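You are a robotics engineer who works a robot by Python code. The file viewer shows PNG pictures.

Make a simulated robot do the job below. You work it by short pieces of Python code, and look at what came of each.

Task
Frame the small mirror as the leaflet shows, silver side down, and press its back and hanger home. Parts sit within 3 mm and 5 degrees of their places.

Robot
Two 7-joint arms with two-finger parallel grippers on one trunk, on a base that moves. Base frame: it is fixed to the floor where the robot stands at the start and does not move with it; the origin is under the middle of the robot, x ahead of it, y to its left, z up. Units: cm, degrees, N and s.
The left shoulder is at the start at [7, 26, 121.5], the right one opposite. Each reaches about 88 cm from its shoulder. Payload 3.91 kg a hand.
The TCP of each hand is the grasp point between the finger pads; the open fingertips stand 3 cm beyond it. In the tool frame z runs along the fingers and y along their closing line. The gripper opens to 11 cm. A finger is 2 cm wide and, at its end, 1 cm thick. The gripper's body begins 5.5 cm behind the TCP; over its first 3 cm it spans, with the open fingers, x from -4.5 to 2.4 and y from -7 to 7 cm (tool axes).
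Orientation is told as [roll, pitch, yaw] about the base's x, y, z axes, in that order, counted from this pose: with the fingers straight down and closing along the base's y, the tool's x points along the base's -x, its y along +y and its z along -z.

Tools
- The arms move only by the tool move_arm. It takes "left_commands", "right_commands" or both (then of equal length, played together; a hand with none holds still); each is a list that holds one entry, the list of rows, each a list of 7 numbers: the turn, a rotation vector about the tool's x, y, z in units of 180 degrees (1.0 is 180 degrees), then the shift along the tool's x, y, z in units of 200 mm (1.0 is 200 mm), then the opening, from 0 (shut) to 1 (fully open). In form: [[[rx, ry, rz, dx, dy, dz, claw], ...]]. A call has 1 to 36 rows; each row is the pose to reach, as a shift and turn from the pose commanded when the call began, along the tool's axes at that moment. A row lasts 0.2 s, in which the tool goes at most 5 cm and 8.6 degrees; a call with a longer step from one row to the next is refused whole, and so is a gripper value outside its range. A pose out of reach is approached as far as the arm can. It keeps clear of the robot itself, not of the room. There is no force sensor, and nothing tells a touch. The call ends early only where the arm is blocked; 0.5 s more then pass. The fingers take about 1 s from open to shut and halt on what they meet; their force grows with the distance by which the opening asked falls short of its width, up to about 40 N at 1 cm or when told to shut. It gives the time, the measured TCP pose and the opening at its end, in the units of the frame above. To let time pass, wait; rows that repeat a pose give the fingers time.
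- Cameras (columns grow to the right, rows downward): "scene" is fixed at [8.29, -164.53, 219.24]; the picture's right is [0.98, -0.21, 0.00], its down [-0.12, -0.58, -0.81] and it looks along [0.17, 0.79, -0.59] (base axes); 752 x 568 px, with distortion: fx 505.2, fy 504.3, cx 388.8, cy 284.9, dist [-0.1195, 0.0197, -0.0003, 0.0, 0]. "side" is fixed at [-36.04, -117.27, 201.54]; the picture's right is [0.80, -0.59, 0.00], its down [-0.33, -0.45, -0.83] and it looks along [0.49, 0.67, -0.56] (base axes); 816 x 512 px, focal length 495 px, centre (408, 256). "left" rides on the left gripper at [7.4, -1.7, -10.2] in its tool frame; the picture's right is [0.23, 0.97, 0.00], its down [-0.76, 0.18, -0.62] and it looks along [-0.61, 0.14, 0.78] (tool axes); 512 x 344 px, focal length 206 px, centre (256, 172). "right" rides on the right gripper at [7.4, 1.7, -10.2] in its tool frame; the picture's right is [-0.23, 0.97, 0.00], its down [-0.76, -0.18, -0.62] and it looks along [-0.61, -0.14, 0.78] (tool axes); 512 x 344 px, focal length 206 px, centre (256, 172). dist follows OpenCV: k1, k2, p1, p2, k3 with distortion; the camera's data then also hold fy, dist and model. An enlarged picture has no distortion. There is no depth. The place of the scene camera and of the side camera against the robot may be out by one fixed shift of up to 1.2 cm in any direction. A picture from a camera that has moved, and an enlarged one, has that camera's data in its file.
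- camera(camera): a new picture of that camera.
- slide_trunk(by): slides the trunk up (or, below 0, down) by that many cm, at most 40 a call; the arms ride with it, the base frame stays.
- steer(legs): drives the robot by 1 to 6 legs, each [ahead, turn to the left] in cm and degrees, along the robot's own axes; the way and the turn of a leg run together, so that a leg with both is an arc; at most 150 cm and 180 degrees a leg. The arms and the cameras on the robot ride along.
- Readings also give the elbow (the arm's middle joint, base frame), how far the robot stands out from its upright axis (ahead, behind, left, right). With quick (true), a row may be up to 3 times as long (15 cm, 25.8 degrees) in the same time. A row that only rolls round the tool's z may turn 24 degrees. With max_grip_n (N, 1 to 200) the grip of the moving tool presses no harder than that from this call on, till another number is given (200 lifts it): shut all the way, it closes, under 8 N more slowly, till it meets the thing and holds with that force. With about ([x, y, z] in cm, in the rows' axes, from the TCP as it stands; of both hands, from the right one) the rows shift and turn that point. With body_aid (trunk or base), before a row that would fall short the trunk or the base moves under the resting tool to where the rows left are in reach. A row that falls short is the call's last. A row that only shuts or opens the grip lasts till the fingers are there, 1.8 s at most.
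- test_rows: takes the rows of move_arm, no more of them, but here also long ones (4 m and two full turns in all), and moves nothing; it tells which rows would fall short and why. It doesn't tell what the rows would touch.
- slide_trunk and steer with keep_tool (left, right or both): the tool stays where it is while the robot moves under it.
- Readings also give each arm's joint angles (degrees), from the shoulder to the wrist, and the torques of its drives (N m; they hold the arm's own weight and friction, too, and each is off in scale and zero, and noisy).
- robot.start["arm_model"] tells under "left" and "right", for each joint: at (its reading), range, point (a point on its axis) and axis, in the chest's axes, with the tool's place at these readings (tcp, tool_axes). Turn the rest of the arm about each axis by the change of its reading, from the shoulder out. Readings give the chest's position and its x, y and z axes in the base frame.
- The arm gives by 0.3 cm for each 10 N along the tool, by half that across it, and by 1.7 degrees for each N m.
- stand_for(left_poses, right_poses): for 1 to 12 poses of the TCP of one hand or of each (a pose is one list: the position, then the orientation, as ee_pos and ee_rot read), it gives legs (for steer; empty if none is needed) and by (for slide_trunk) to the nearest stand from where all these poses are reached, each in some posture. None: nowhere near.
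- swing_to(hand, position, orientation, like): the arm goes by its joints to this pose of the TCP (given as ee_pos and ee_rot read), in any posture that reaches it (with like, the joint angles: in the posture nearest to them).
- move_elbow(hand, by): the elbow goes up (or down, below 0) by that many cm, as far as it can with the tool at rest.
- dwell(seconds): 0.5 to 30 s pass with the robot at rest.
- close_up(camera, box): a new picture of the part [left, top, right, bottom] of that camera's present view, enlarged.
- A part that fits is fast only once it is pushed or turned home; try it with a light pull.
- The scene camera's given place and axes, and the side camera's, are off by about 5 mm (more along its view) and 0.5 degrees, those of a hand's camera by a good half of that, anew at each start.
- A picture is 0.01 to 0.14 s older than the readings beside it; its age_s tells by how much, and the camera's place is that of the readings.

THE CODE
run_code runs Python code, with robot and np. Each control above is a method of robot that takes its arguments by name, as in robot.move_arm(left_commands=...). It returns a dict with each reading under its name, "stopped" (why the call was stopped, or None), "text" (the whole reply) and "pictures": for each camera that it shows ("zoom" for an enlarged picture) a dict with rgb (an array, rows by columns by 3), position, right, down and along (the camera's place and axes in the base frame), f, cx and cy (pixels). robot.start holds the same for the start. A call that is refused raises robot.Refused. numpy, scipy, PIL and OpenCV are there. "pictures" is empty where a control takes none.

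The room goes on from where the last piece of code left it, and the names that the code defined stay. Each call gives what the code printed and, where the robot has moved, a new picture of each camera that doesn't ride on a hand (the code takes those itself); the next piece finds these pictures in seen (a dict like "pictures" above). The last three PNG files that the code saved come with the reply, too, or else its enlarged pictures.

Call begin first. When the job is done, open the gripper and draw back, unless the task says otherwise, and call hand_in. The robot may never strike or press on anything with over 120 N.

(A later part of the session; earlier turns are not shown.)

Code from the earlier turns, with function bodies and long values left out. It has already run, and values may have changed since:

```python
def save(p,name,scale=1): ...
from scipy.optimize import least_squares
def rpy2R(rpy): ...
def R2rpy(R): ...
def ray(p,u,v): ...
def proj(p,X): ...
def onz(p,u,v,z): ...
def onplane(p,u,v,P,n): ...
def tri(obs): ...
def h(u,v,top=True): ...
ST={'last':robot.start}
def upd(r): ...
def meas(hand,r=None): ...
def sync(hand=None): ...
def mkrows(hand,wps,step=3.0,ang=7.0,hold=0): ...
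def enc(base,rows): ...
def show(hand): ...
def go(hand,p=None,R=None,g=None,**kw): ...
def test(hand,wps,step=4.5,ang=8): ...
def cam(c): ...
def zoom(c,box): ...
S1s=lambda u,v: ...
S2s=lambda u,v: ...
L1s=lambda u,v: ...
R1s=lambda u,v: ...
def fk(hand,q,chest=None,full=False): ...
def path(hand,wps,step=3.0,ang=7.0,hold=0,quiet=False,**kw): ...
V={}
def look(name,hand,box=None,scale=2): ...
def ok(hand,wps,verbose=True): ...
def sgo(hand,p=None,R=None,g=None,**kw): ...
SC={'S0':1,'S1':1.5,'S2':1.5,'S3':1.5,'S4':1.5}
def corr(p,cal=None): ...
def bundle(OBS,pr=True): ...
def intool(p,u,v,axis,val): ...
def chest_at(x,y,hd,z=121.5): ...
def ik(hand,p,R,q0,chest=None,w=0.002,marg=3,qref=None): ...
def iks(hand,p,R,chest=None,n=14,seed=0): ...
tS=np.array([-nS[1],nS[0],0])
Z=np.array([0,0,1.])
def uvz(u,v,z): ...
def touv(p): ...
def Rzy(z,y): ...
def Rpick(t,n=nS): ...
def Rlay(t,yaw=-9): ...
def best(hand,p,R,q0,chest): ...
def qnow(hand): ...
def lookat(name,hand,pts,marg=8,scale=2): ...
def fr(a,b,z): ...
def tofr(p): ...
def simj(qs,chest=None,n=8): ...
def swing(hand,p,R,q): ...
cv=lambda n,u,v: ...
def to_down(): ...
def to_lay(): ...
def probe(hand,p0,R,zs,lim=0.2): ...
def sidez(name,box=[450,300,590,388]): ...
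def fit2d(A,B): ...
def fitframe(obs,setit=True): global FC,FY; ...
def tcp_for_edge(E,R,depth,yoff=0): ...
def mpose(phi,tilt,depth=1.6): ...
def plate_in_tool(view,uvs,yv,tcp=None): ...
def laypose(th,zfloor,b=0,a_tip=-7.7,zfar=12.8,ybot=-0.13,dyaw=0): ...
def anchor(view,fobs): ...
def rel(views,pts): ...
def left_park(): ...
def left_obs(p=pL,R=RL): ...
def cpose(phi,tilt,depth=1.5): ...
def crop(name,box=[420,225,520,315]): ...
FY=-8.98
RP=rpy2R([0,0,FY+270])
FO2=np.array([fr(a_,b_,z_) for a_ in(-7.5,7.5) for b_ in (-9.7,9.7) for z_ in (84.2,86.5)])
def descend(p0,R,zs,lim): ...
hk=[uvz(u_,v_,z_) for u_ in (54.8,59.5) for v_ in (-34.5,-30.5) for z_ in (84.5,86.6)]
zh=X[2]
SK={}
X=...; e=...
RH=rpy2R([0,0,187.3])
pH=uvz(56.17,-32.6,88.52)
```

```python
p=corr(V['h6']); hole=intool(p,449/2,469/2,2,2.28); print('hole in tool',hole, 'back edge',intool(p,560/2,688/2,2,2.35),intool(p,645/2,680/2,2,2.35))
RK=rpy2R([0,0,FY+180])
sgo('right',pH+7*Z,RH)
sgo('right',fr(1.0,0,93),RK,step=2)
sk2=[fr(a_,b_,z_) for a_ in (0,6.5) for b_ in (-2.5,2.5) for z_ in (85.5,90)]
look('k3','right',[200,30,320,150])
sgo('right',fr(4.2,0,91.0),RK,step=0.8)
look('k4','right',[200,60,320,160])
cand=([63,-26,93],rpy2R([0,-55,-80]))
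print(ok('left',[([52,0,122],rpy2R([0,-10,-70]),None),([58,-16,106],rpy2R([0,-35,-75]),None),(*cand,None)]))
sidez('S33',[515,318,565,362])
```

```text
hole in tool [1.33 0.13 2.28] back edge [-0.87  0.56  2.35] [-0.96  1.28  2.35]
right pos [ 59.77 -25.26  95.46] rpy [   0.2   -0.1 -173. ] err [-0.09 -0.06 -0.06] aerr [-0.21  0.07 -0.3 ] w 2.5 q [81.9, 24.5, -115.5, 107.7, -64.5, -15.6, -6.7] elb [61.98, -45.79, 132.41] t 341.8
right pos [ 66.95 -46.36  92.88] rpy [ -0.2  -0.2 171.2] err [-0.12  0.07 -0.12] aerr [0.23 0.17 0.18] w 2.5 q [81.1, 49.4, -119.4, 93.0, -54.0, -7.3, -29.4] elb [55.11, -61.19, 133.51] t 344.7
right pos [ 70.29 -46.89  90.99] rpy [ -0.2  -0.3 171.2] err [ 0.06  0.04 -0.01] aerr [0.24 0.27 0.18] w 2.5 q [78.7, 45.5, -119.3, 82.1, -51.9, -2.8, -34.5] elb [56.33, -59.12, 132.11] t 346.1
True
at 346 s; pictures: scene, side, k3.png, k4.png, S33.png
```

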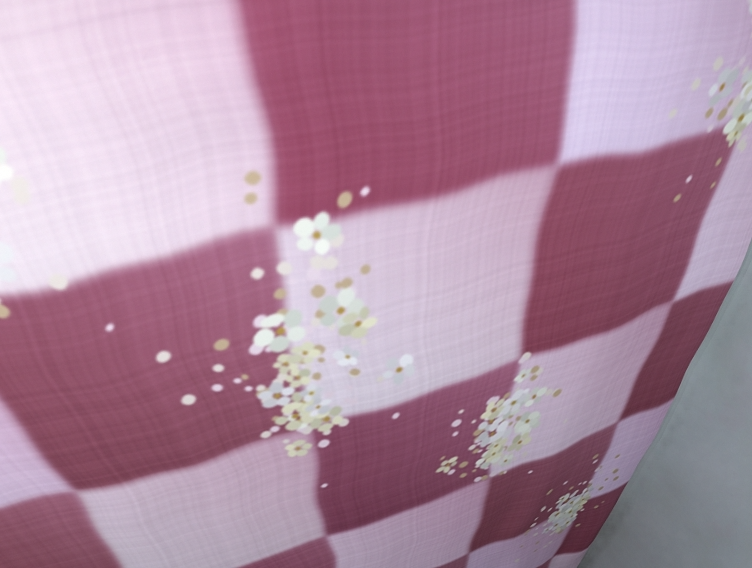

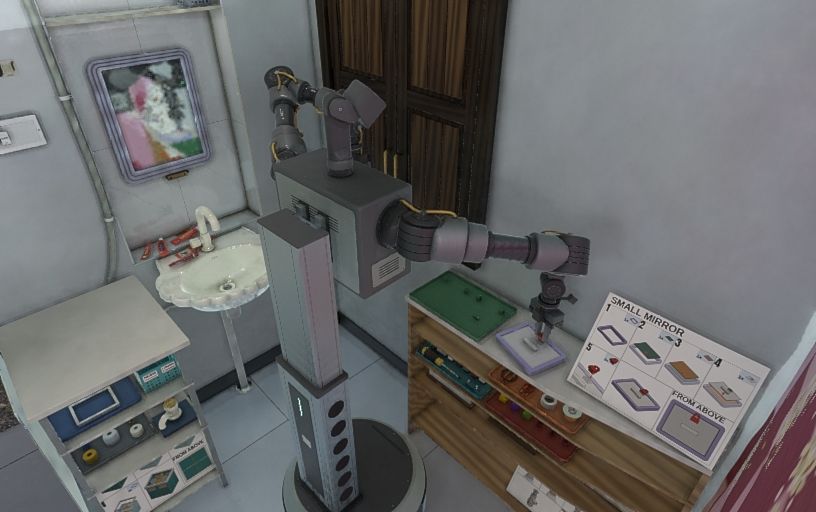

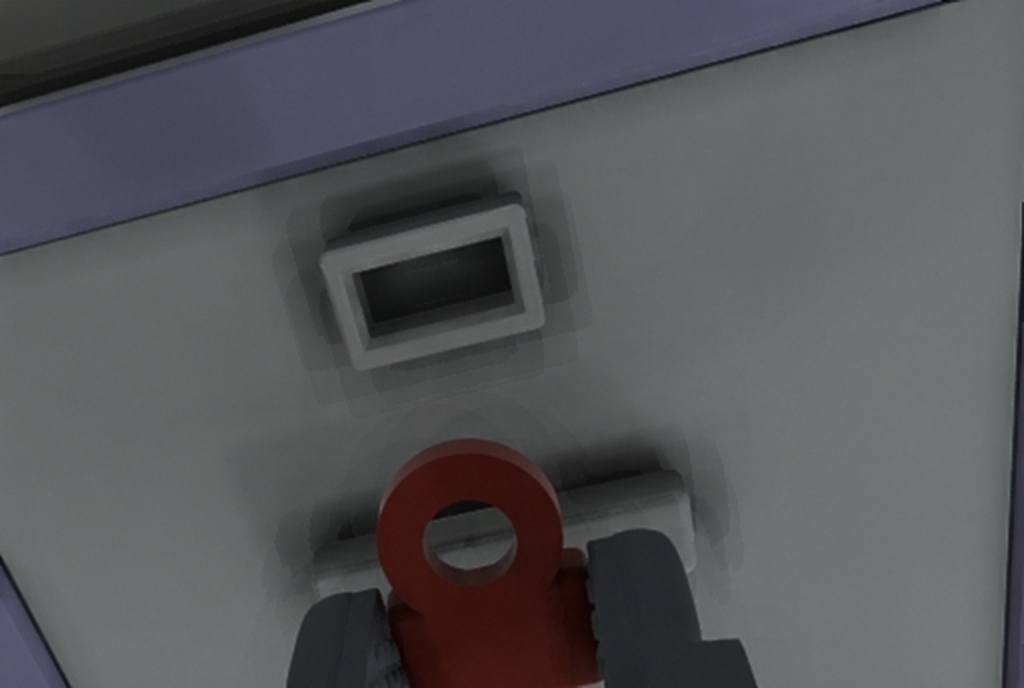

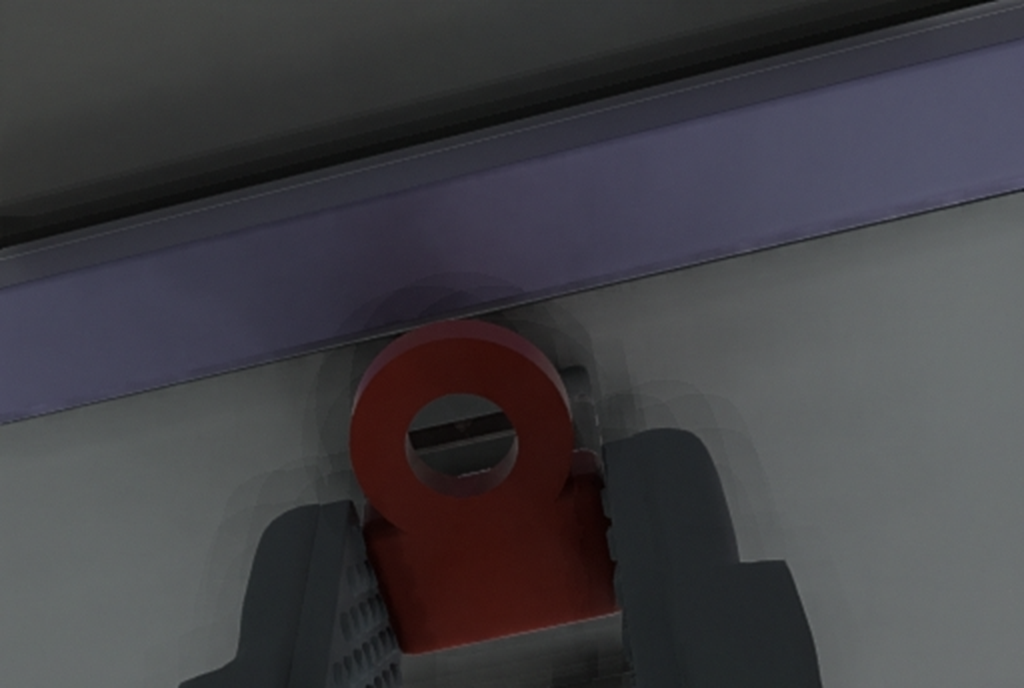

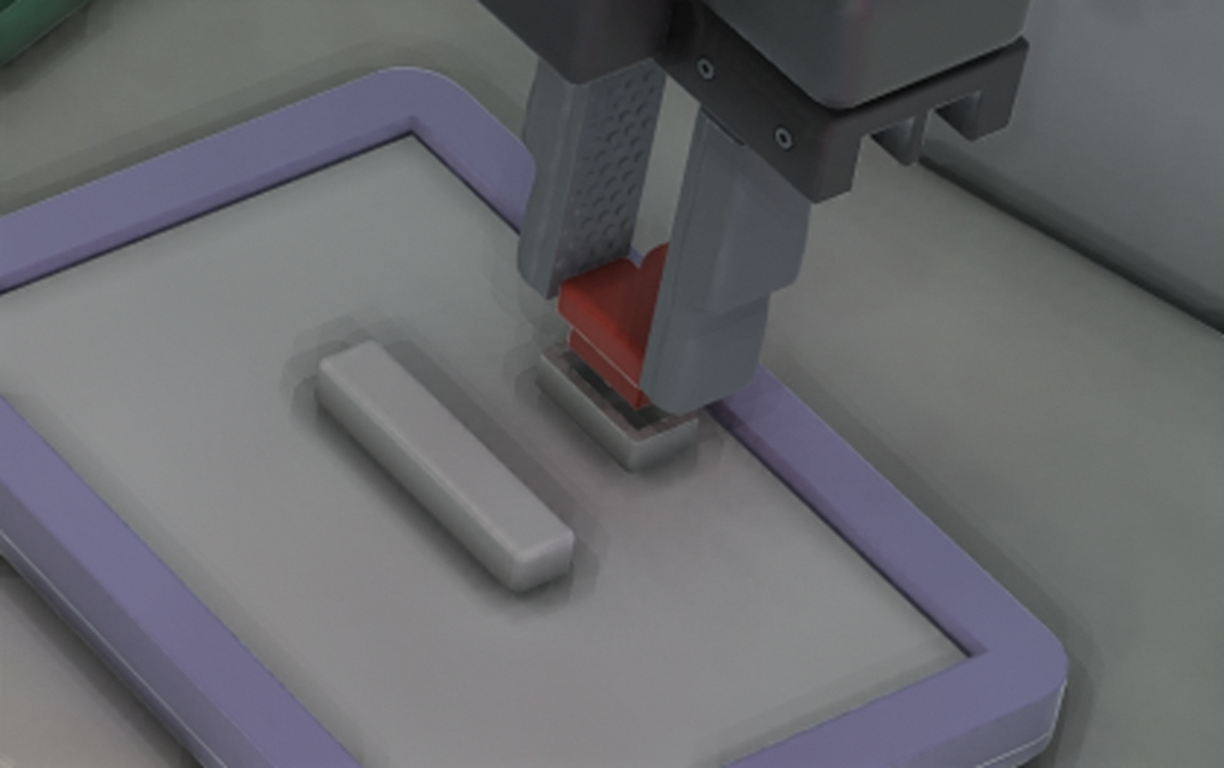

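```python
path('left',[([52,0,122],rpy2R([0,-10,-70]),None),([58,-16,106],rpy2R([0,-35,-75]),None),([62,-24,99],rpy2R([0,-48,-78]),None)])
go('left',[63,-27,93.5],rpy2R([0,-55,-80]),step=1.5)
go('right',fr(4.2,0,90.7),RK,step=0.15)
sk3=[fr(a_,b_,z_) for a_ in (2.5,7) for b_ in (-2.5,2.5) for z_ in (85.5,89)]
lookat('L9','left',sk3,marg=3)
sidez('S34',[515,318,565,362])
look('k5','right',[200,60,320,160])
```

```text
left pos [ 62.14 -24.23  99.06] rpy [ -0.2 -47.9 -77.7] err [ 0.14 -0.23  0.06] aerr [0.07 0.15 0.15] w 11.01 q [73.5, 0.3, -112.9, 84.2, -17.2, -7.4, 77.8] elb [52.97, 15.9, 126.65] t 350.7
left pos [ 63.05 -27.25  93.55] rpy [ -0.1 -55.  -79.9] err [ 0.05 -0.25  0.05] aerr [-0.01  0.06  0.02] w 11.01 q [63.9, -4.4, -115.2, 67.8, -7.0, 2.7, 68.4] elb [50.65, 12.1, 121.3] t 352.1
right pos [ 70.27 -46.89  90.71] rpy [ -0.2  -0.3 171.2] err [0.04 0.04 0.01] aerr [0.24 0.27 0.18] w 2.5 q [78.6, 45.4, -119.3, 82.0, -51.9, -2.8, -34.5] elb [56.39, -59.26, 131.9] t 352.8
at 353 s; pictures: scene, side, L9.png, S34.png, k5.png
```

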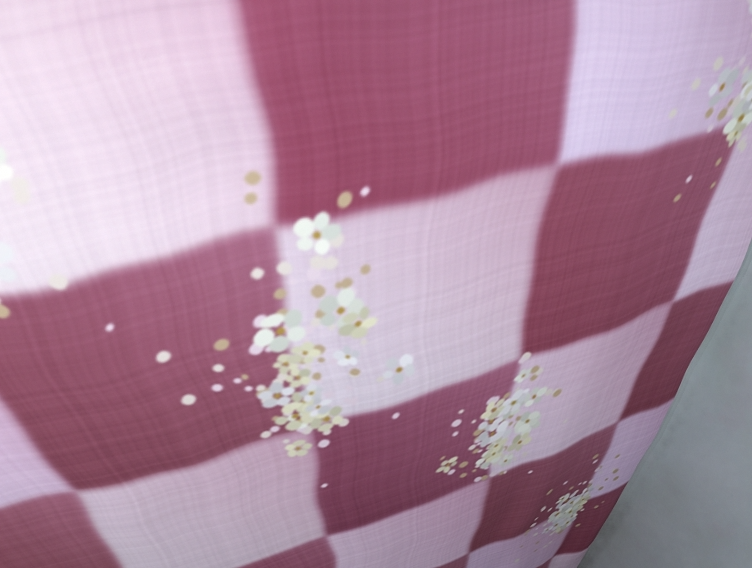

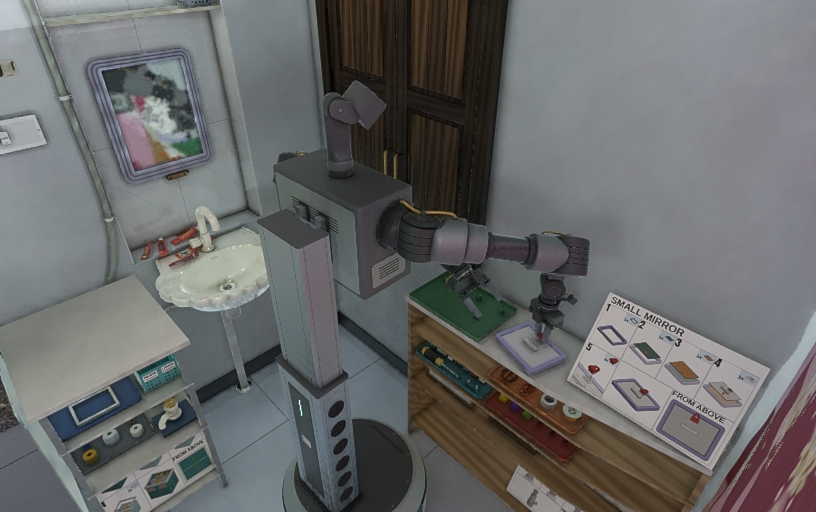

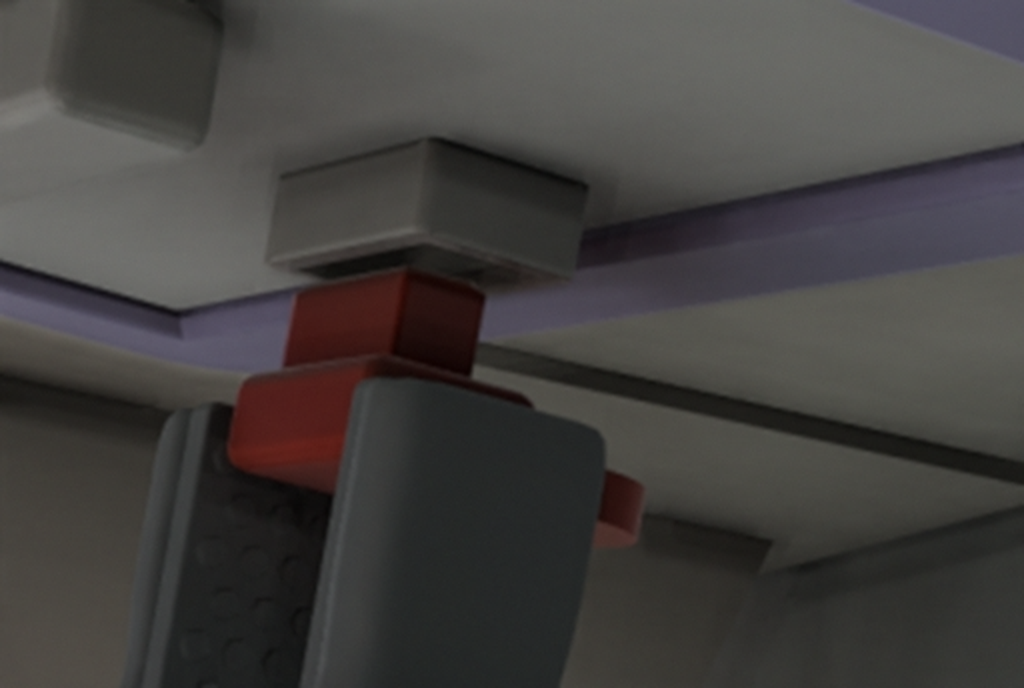

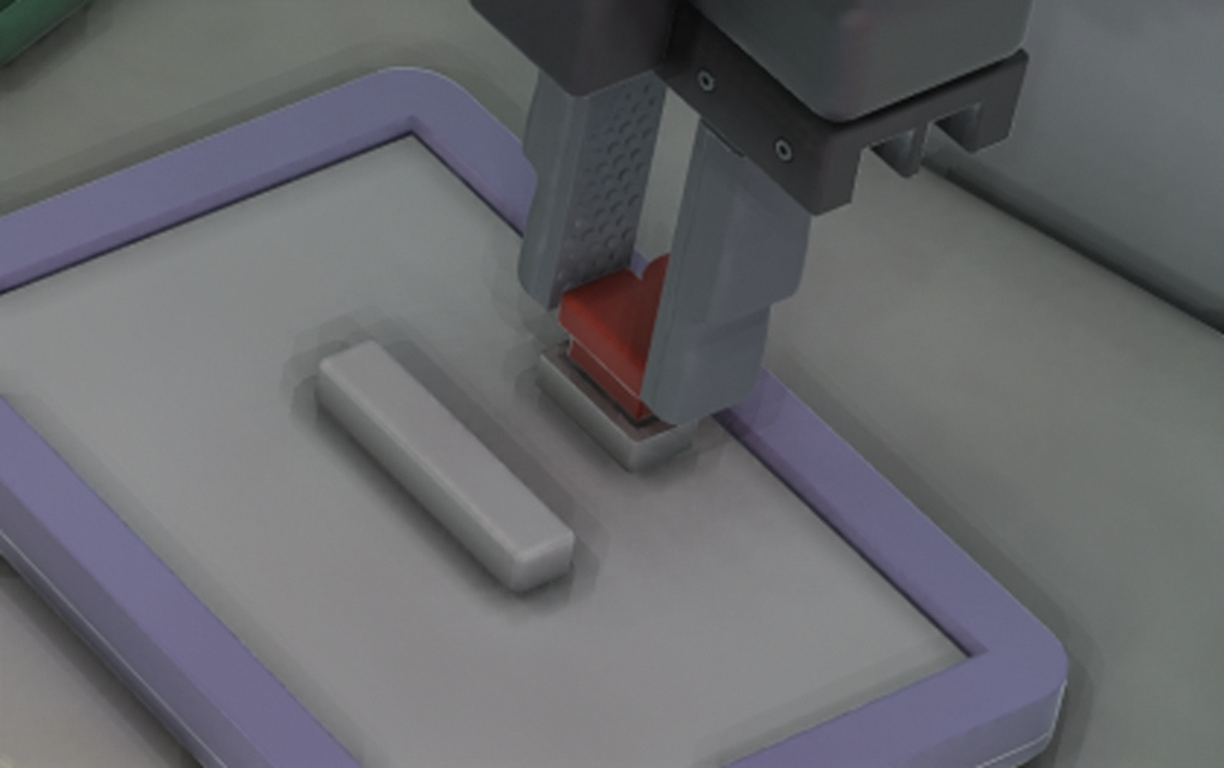

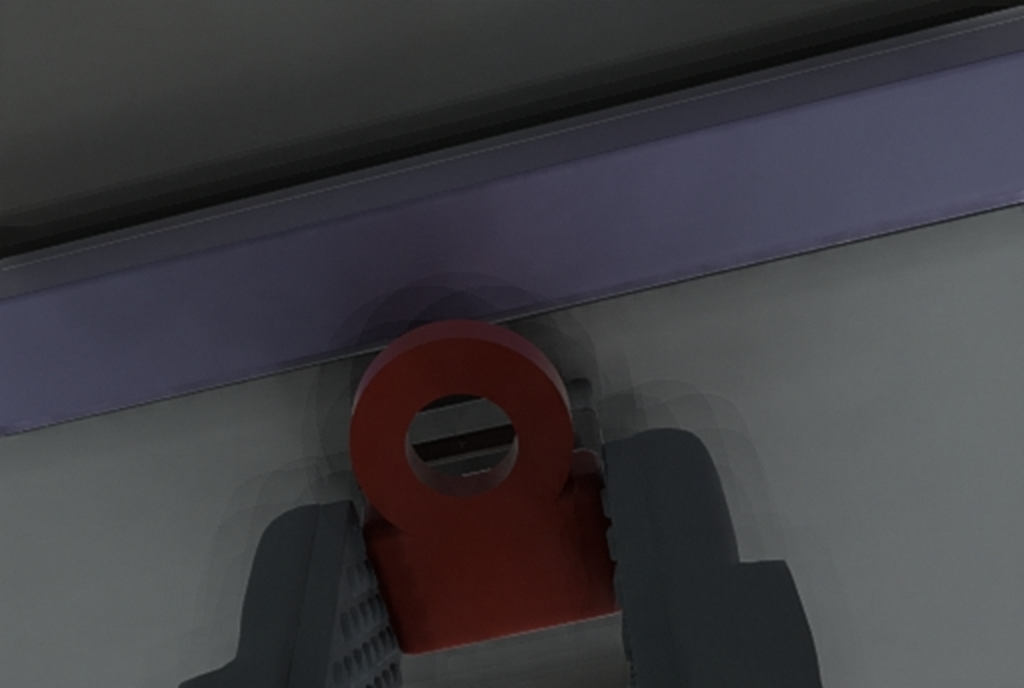

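```python
def fitpeg(obs):
    vs=list(obs)
    def res(x):
        da,db,dz,sa,sb,pa,pb=x[:7]; out=[]
        for i,v in enumerate(vs):
            p=corr(V[v]); s=SC.get(v,2); dist=np.linalg.norm(fr(4.2,0,86.5)-p['position'])
            for (kind,c),uv in obs[v].items():
                sg=(1 if c[0]=='F' else -1,1 if c[1]=='L' else -1)
                X=fr(4.2+sg[0]*sa,sg[1]*sb,86.5) if kind=='s' else fr(4.2+da+sg[0]*pa,db+sg[1]*pb,86.5+dz)
                out+=list((proj(p,X)[0]-np.array(uv)/s)*dist/p['f']+x[7+2*i:9+2*i])
        out+=list((x[3:7]-np.array([0.77,1.34,0.39,0.98]))*0.5)
        return np.array(out)
    s=least_squares(res,np.array([0,0,0.2,0.77,1.34,0.39,0.98]+[0]*(2*len(vs)))); print(s.x,'\n',s.fun); return s.x
x=fitpeg({'L9':{('s','NR'):(266,262),('s','NL'):(418,234),('s','FL'):(572,280),('p','NR'):(296,293),('p','NL'):(408,268),('p','FL'):(486,291)},
'S34':{('s','NL'):(540,356),('s','NR'):(635,447),('p','NL'):(571,356),('p','NR'):(636,419)}})
```

```text
[-0.14 -0.06  0.23  0.77  1.35  0.38  0.95 -0.41  0.   -0.09  0.06] 
 [-0.05  0.01  0.   -0.04  0.01 -0.02  0.02 -0.    0.02  0.03 -0.01  0.03  0.03 -0.01  0.01 -0.05 -0.03  0.03 -0.    0.02 -0.    0.   -0.01 -0.01]
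at 353 s; pictures: none, as the robot has not moved
```

```python
HA,HB=4.2+0.14,0.06
go('right',fr(HA,HB,90.62),RK,hold=1)
lookat('L10','left',sk3,marg=3)
descend(fr(HA,HB,0),RK,np.arange(90.45,89.2,-0.15),0.3)
lookat('L11','left',sk3,marg=3)
sidez('S35',[515,318,565,362])
```

```text
right pos [ 70.33 -46.95  90.58] rpy [ -0.2  -0.2 171.2] err [-0.05 -0.06 -0.04] aerr [0.23 0.17 0.18] w 2.5 q [78.6, 45.1, -119.3, 81.6, -51.9, -2.7, -34.6] elb [56.21, -58.84, 132.06] t 353.3
90.45 [ 4.36  0.06 90.47] dz 0.02 [-0.2, -0.2, 171.2] [18.19, 2.84, 6.97, -1.2, 0.08, -0.04, -0.03] 2.5
90.3 [ 4.38  0.01 90.19] dz -0.11 [-0.2, -0.2, 171.2] [18.85, 3.45, 7.03, -0.59, 0.1, -0.08, 0.03] 2.5
90.15 [ 4.3   0.03 90.29] dz 0.14 [-0.2, -0.2, 171.2] [18.43, 2.77, 6.89, -1.57, -0.05, -0.03, 0.01] 2.5
90.0 [ 4.45 -0.04 89.99] dz -0.01 [-0.2, -0.2, 171.2] [18.38, 2.82, 7.67, -0.93, 0.09, -0.08, -0.03] 2.5
89.85 [ 4.25  0.09 89.74] dz -0.11 [-0.2, -0.2, 171.2] [17.92, 2.65, 6.73, -1.13, 0.03, 0.05, -0.02] 2.5
89.7 [ 4.29  0.1  89.77] dz 0.07 [0.1, 0.0, 171.2] [18.19, 1.77, 6.83, -0.14, 0.27, 0.42, -0.08] 2.5
89.55 [ 4.29  0.1  89.77] dz 0.22 [0.0, 0.0, 171.2] [16.29, 1.59, 6.81, -0.8, 0.57, 0.16, -0.04] 2.5
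89.4 [ 4.3   0.1  89.77] dz 0.37 [0.0, 0.0, 171.2] [15.93, 2.17, 6.3, -0.99, 0.41, 0.32, -0.05] 2.5
at 358 s; pictures: scene, side, L10.png, L11.png, S35.png
```

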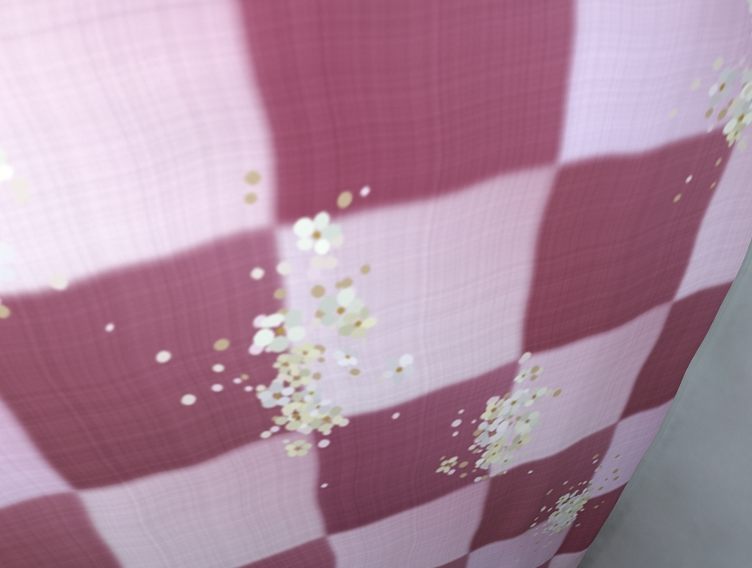

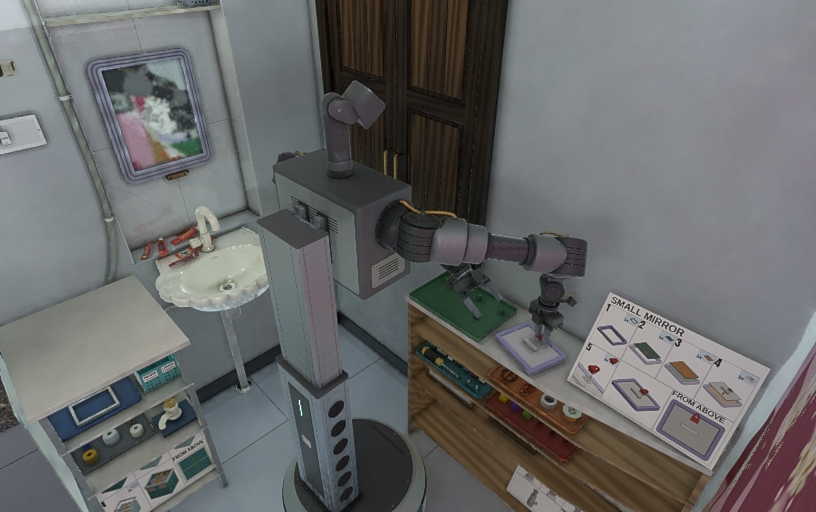

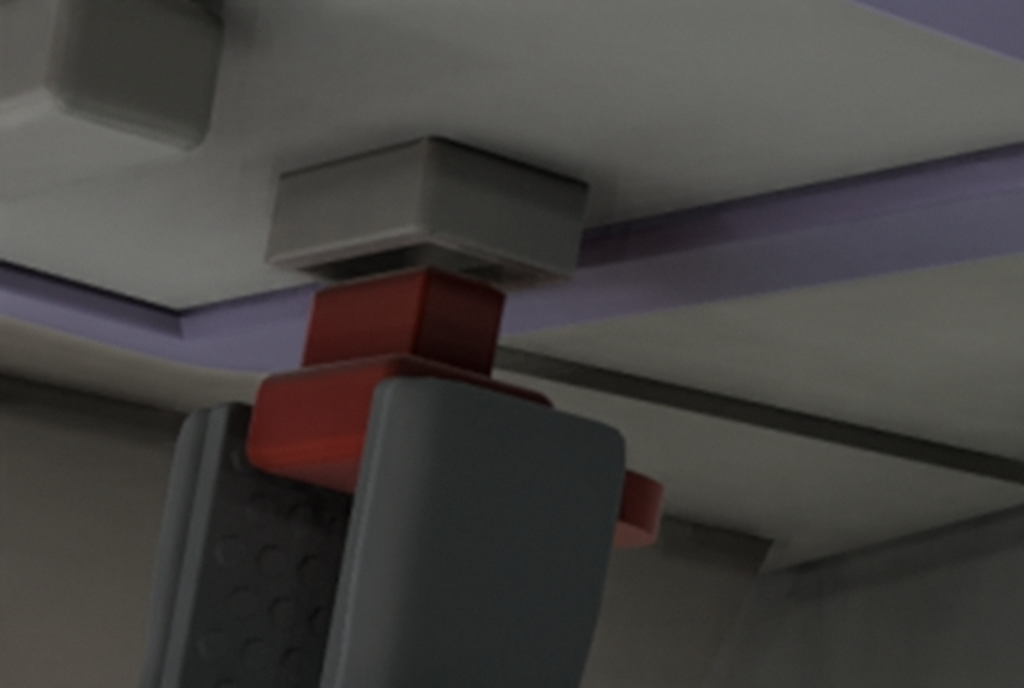

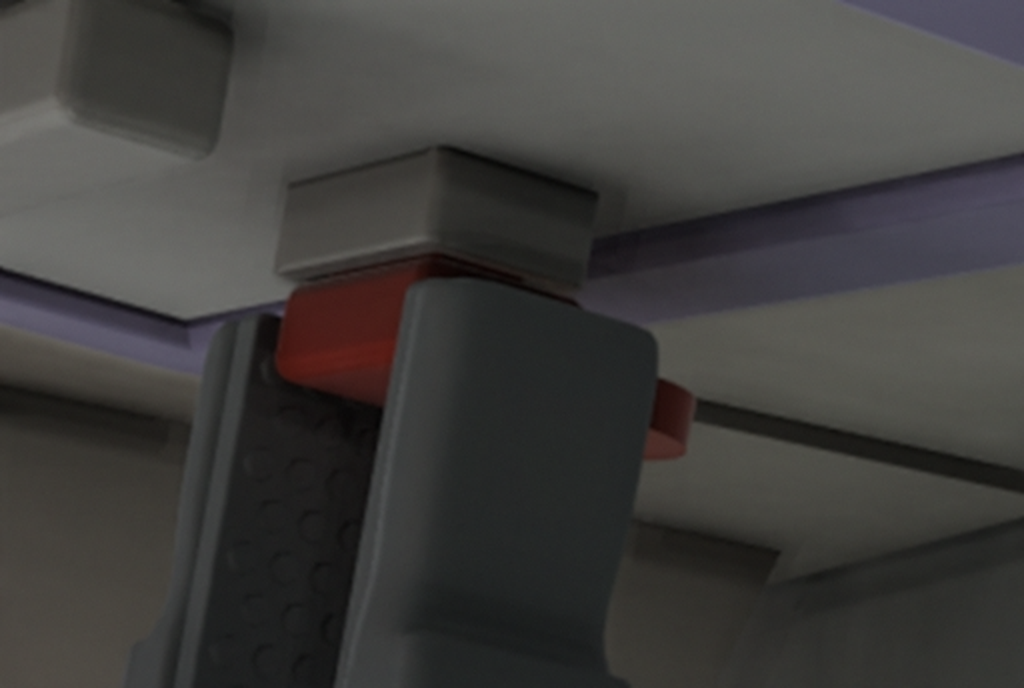

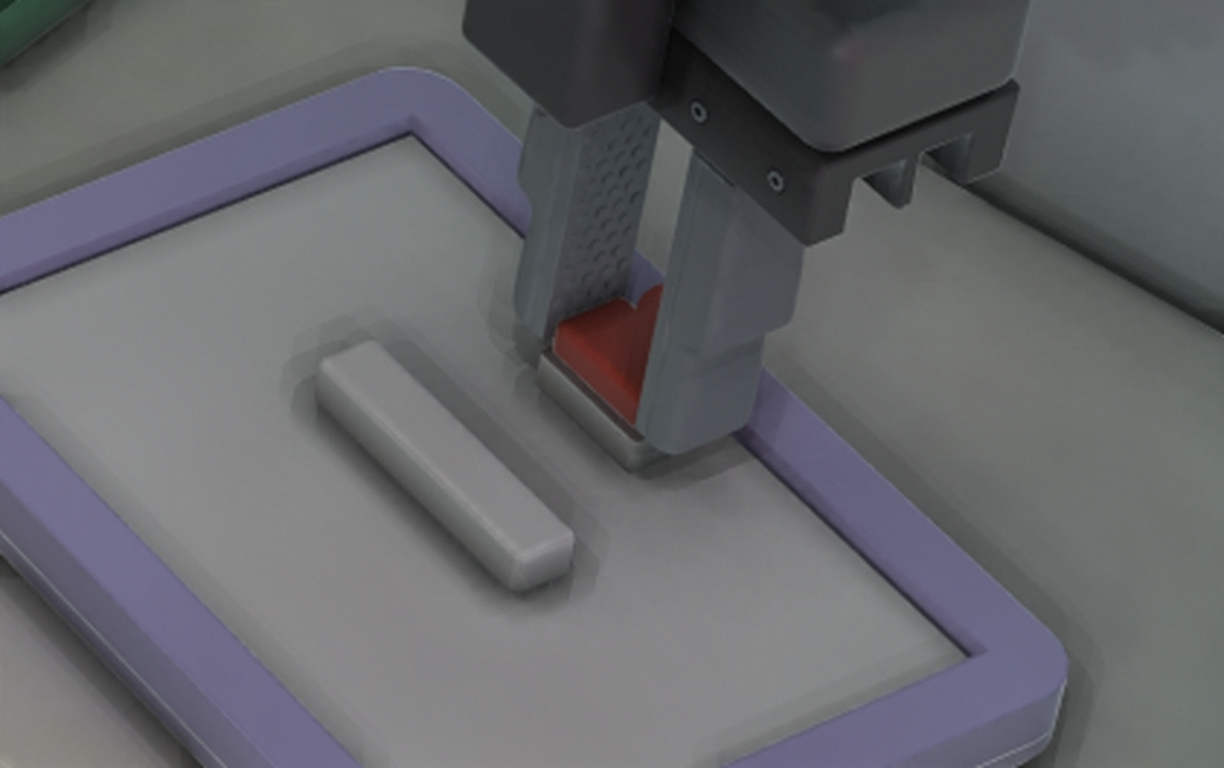

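```python
descend(fr(HA,HB,0),RK,np.arange(89.25,88.5,-0.15),1.0)
lookat('L12','left',sk3,marg=3)
go('right',fr(HA,HB,89.75),RK,step=0.2)
lookat('L13','left',sk3,marg=3)
go('right',fr(HA,HB,90.2),RK,step=0.12,hold=2)
print(ST['last']['right_joint torques'])
lookat('L14','left',sk3,marg=3)
```

```text
89.25 [ 4.29  0.1  89.77] dz 0.52 [0.1, 0.1, 171.1] [13.23, 1.09, 4.92, -0.12, 0.5, 0.64, -0.08] 2.5
89.1 [ 4.29  0.1  89.77] dz 0.67 [0.1, 0.1, 171.1] [12.38, 1.14, 4.85, -0.47, 0.5, 0.76, 0.03] 2.5
88.95 [ 4.29  0.11 89.76] dz 0.81 [0.1, 0.1, 171.1] [10.75, 0.42, 3.98, -0.35, 0.9, 0.85, -0.02] 2.5
88.8 [ 4.29  0.11 89.76] dz 0.96 [0.1, 0.0, 171.1] [11.26, 2.31, 3.28, -0.91, 0.98, -0.1, -0.07] 2.5
88.65 [ 4.33  0.07 89.57] dz 0.92 [0.1, 0.0, 171.1] [9.42, 1.74, 2.85, -0.06, 1.21, -0.23, 0.05] 2.5
right pos [ 70.34 -46.86  89.75] rpy [  0.    0.  171.2] err [-0.04  0.03  0.  ] aerr [-0.    0.    0.18] w 2.5 q [77.3, 44.7, -119.0, 80.3, -51.2, -3.0, -35.1] elb [56.34, -58.69, 131.01] t 361.7
right pos [ 70.38 -47.05  90.15] rpy [  0.    0.  171.1] err [ 0.   -0.16 -0.05] aerr [-0.    0.    0.08] w 2.5 q [77.8, 44.9, -118.9, 80.9, -51.7, -3.1, -34.9] elb [56.54, -58.66, 131.33] t 363.0
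[18.79, 2.96, 7.38, -1.31, 0.02, 0.07, 0.03]
at 363 s; pictures: scene, side, L12.png, L13.png, L14.png
```

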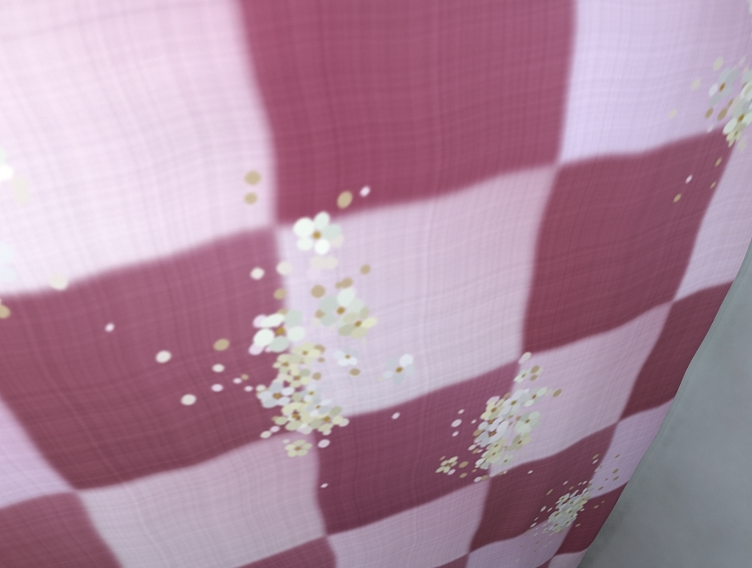

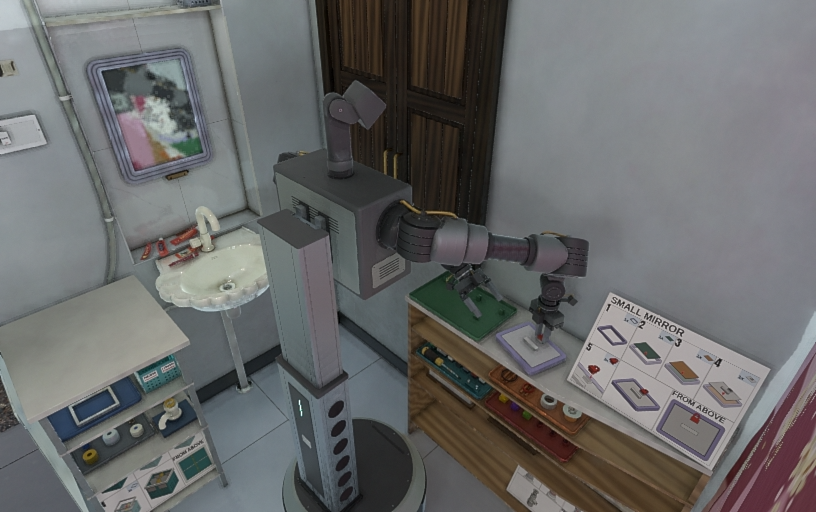

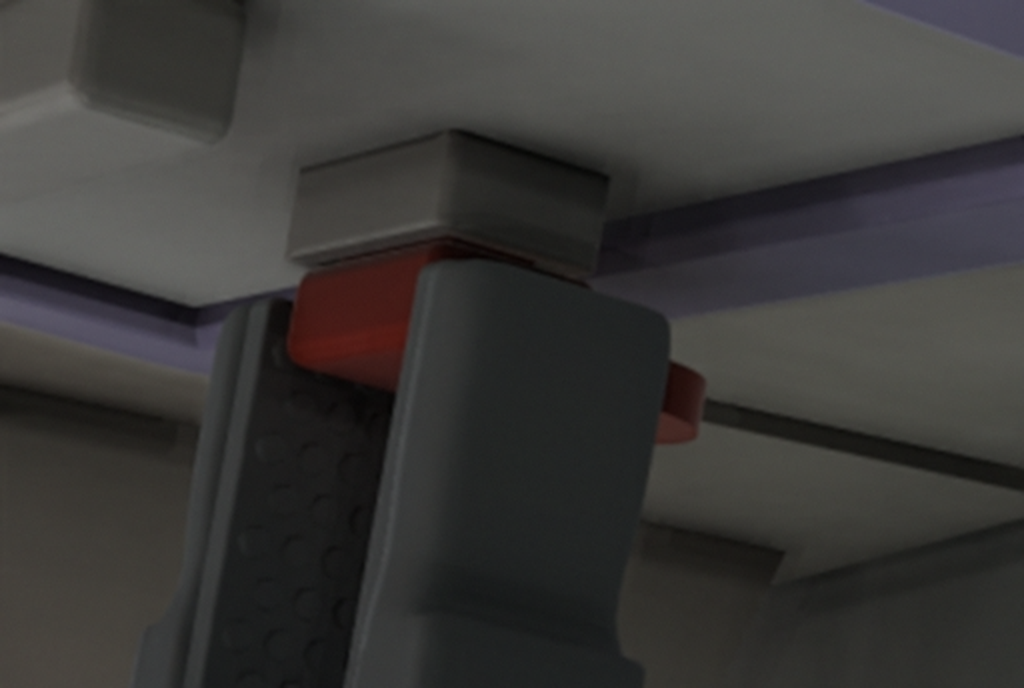

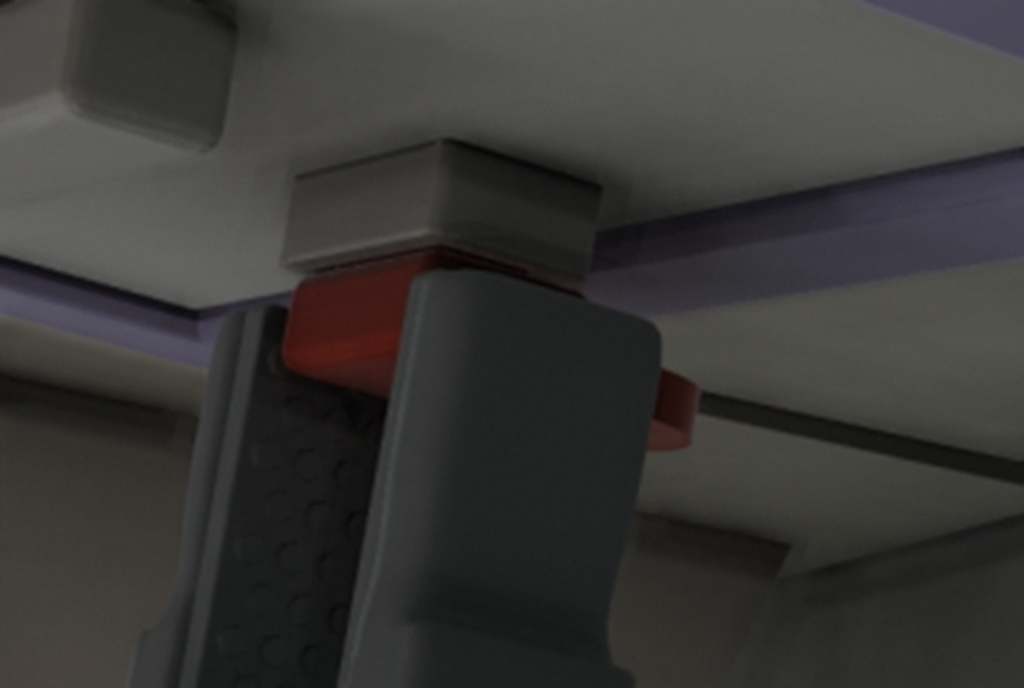

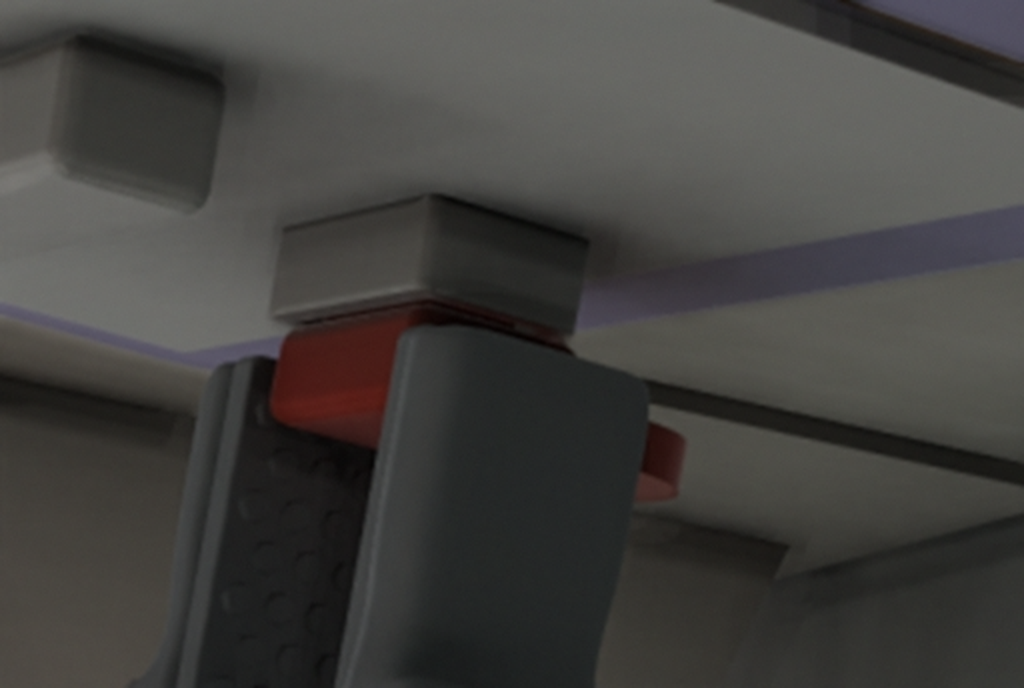

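```python
sidez('S36',[490,315,575,380])
lookat('L15','left',FO2,marg=3)
look('k6','right',[100,0,400,200])
```

```text
at 363 s; pictures: S36.png, L15.png, k6.png
```

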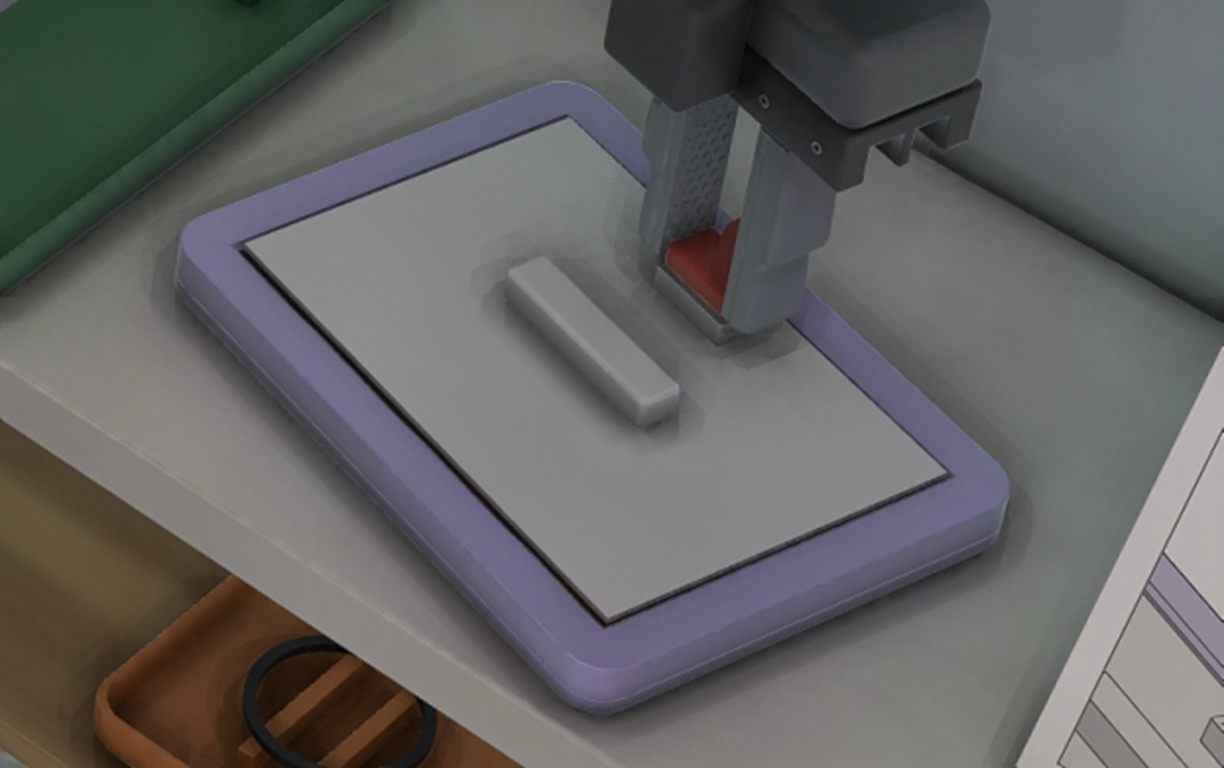

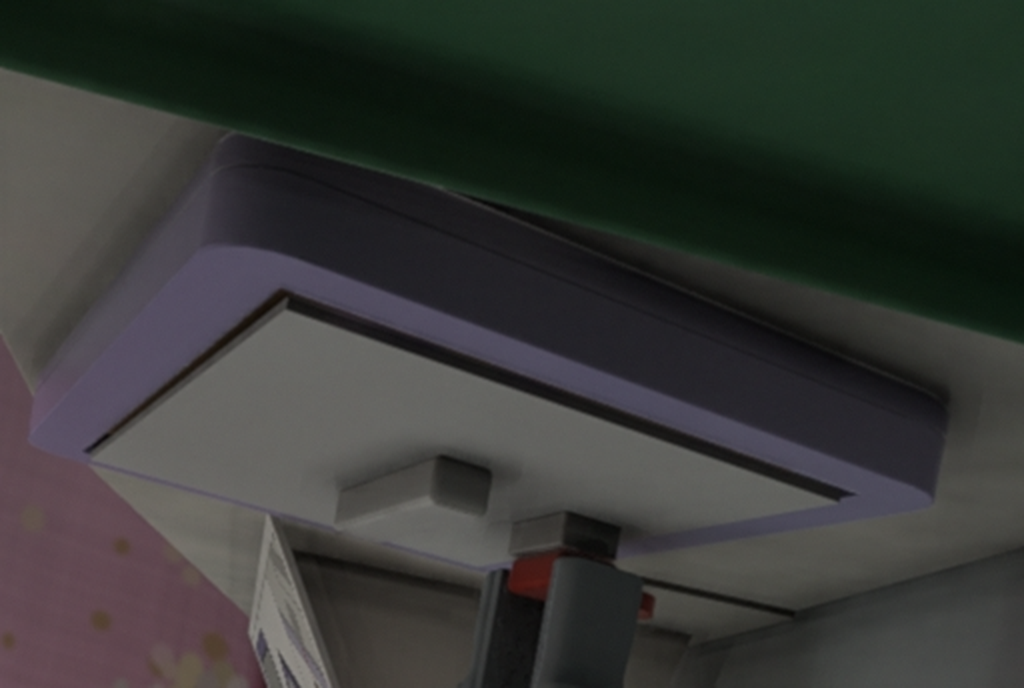

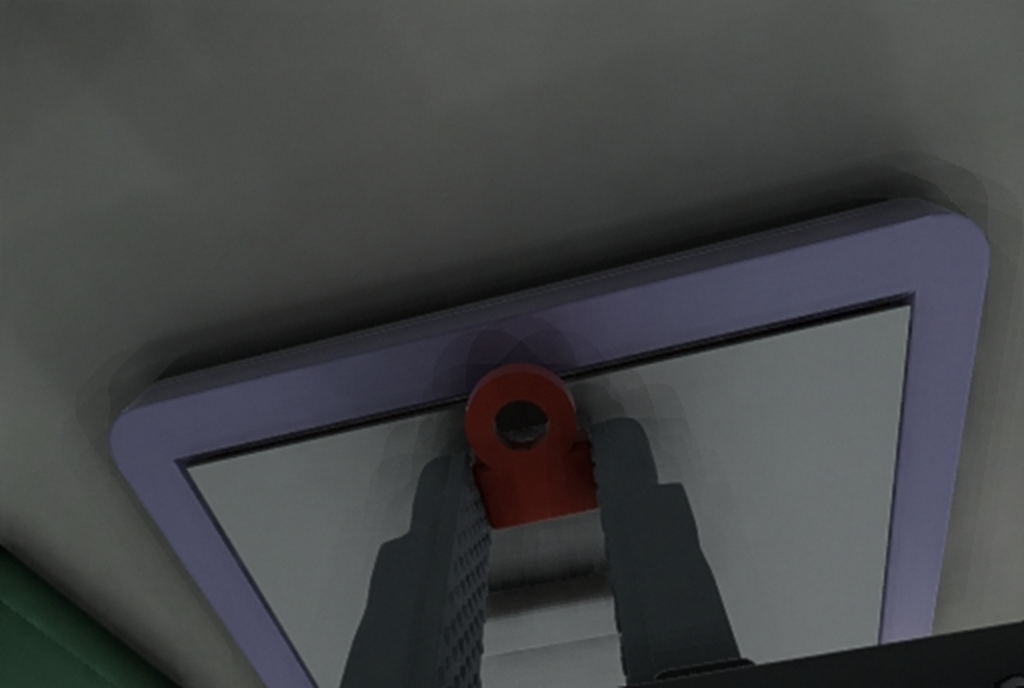

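```python
descend(fr(HA,HB,0),RK,[90.05,89.9,89.75,89.62],0.3)
lookat('L16','left',FO2,marg=3)
go('right',g=4.0/11,hold=4)
go('right',fr(HA,HB,94),RK,step=1)
sidez('S37',[490,315,575,380])
path('left',[([62,-24,99],rpy2R([0,-48,-78]),None),([58,-16,106],rpy2R([0,-35,-75]),None),([54,-18,104],rpy2R([0,-38,-68]),None)])
sgo('right',fr(0,0,94),RP,g=2.6/11)
look('b10','right',[100,0,400,200])
```

```text
90.05 [ 4.43 -0.06 90.05] dz 0.0 [0.0, 0.0, 171.2] [19.04, 2.68, 7.16, -0.76, -0.22, -0.16, 0.01] 2.5
89.9 [ 4.31  0.09 89.84] dz -0.06 [0.0, 0.0, 171.1] [18.32, 3.31, 7.18, -1.17, -0.08, -0.06, -0.04] 2.5
89.75 [ 4.45  0.03 89.82] dz 0.07 [0.0, 0.0, 171.1] [18.18, 3.16, 6.7, -1.35, -0.25, -0.25, 0.05] 2.5
89.62 [ 4.41  0.04 89.8 ] dz 0.18 [0.1, 0.1, 171.1] [16.67, 2.44, 6.48, -0.79, -0.09, 0.38, -0.07] 2.5
right pos [ 70.4  -47.02  89.57] rpy [  0.1   0.1 171.1] err [ 0.02 -0.13 -0.05] aerr [-0.11 -0.08  0.08] w 4.01 q [77.0, 44.6, -118.9, 80.1, -51.0, -3.2, -35.2] elb [56.56, -58.62, 131.22] t 366.5
right pos [ 70.5  -47.08  94.  ] rpy [  0.    0.1 171.2] err [ 0.12 -0.19  0.  ] aerr [-0.02 -0.1   0.18] w 4.01 q [82.1, 47.5, -117.6, 86.2, -56.3, -3.4, -33.1] elb [55.84, -60.3, 133.81] t 367.9
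left pos [ 53.93 -18.03 104.23] rpy [ -0.1 -38.1 -67.6] err [-0.07 -0.03  0.23] aerr [-0.12  0.04  0.34] w 11.01 q [82.5, 5.2, -112.6, 113.0, -32.8, -30.7, 104.2] elb [53.91, 19.34, 133.11] t 370.2
right pos [ 66.07 -46.23  93.98] rpy [ -0.2   0.  -98.9] err [-0.01  0.04 -0.02] aerr [0.03 0.2  0.08] w 2.61 q [84.1, 50.1, -121.7, 96.9, -54.4, -7.8, -116.7] elb [55.21, -61.18, 134.34] t 373.5
at 374 s; pictures: scene, side, L16.png, S37.png, b10.png
```

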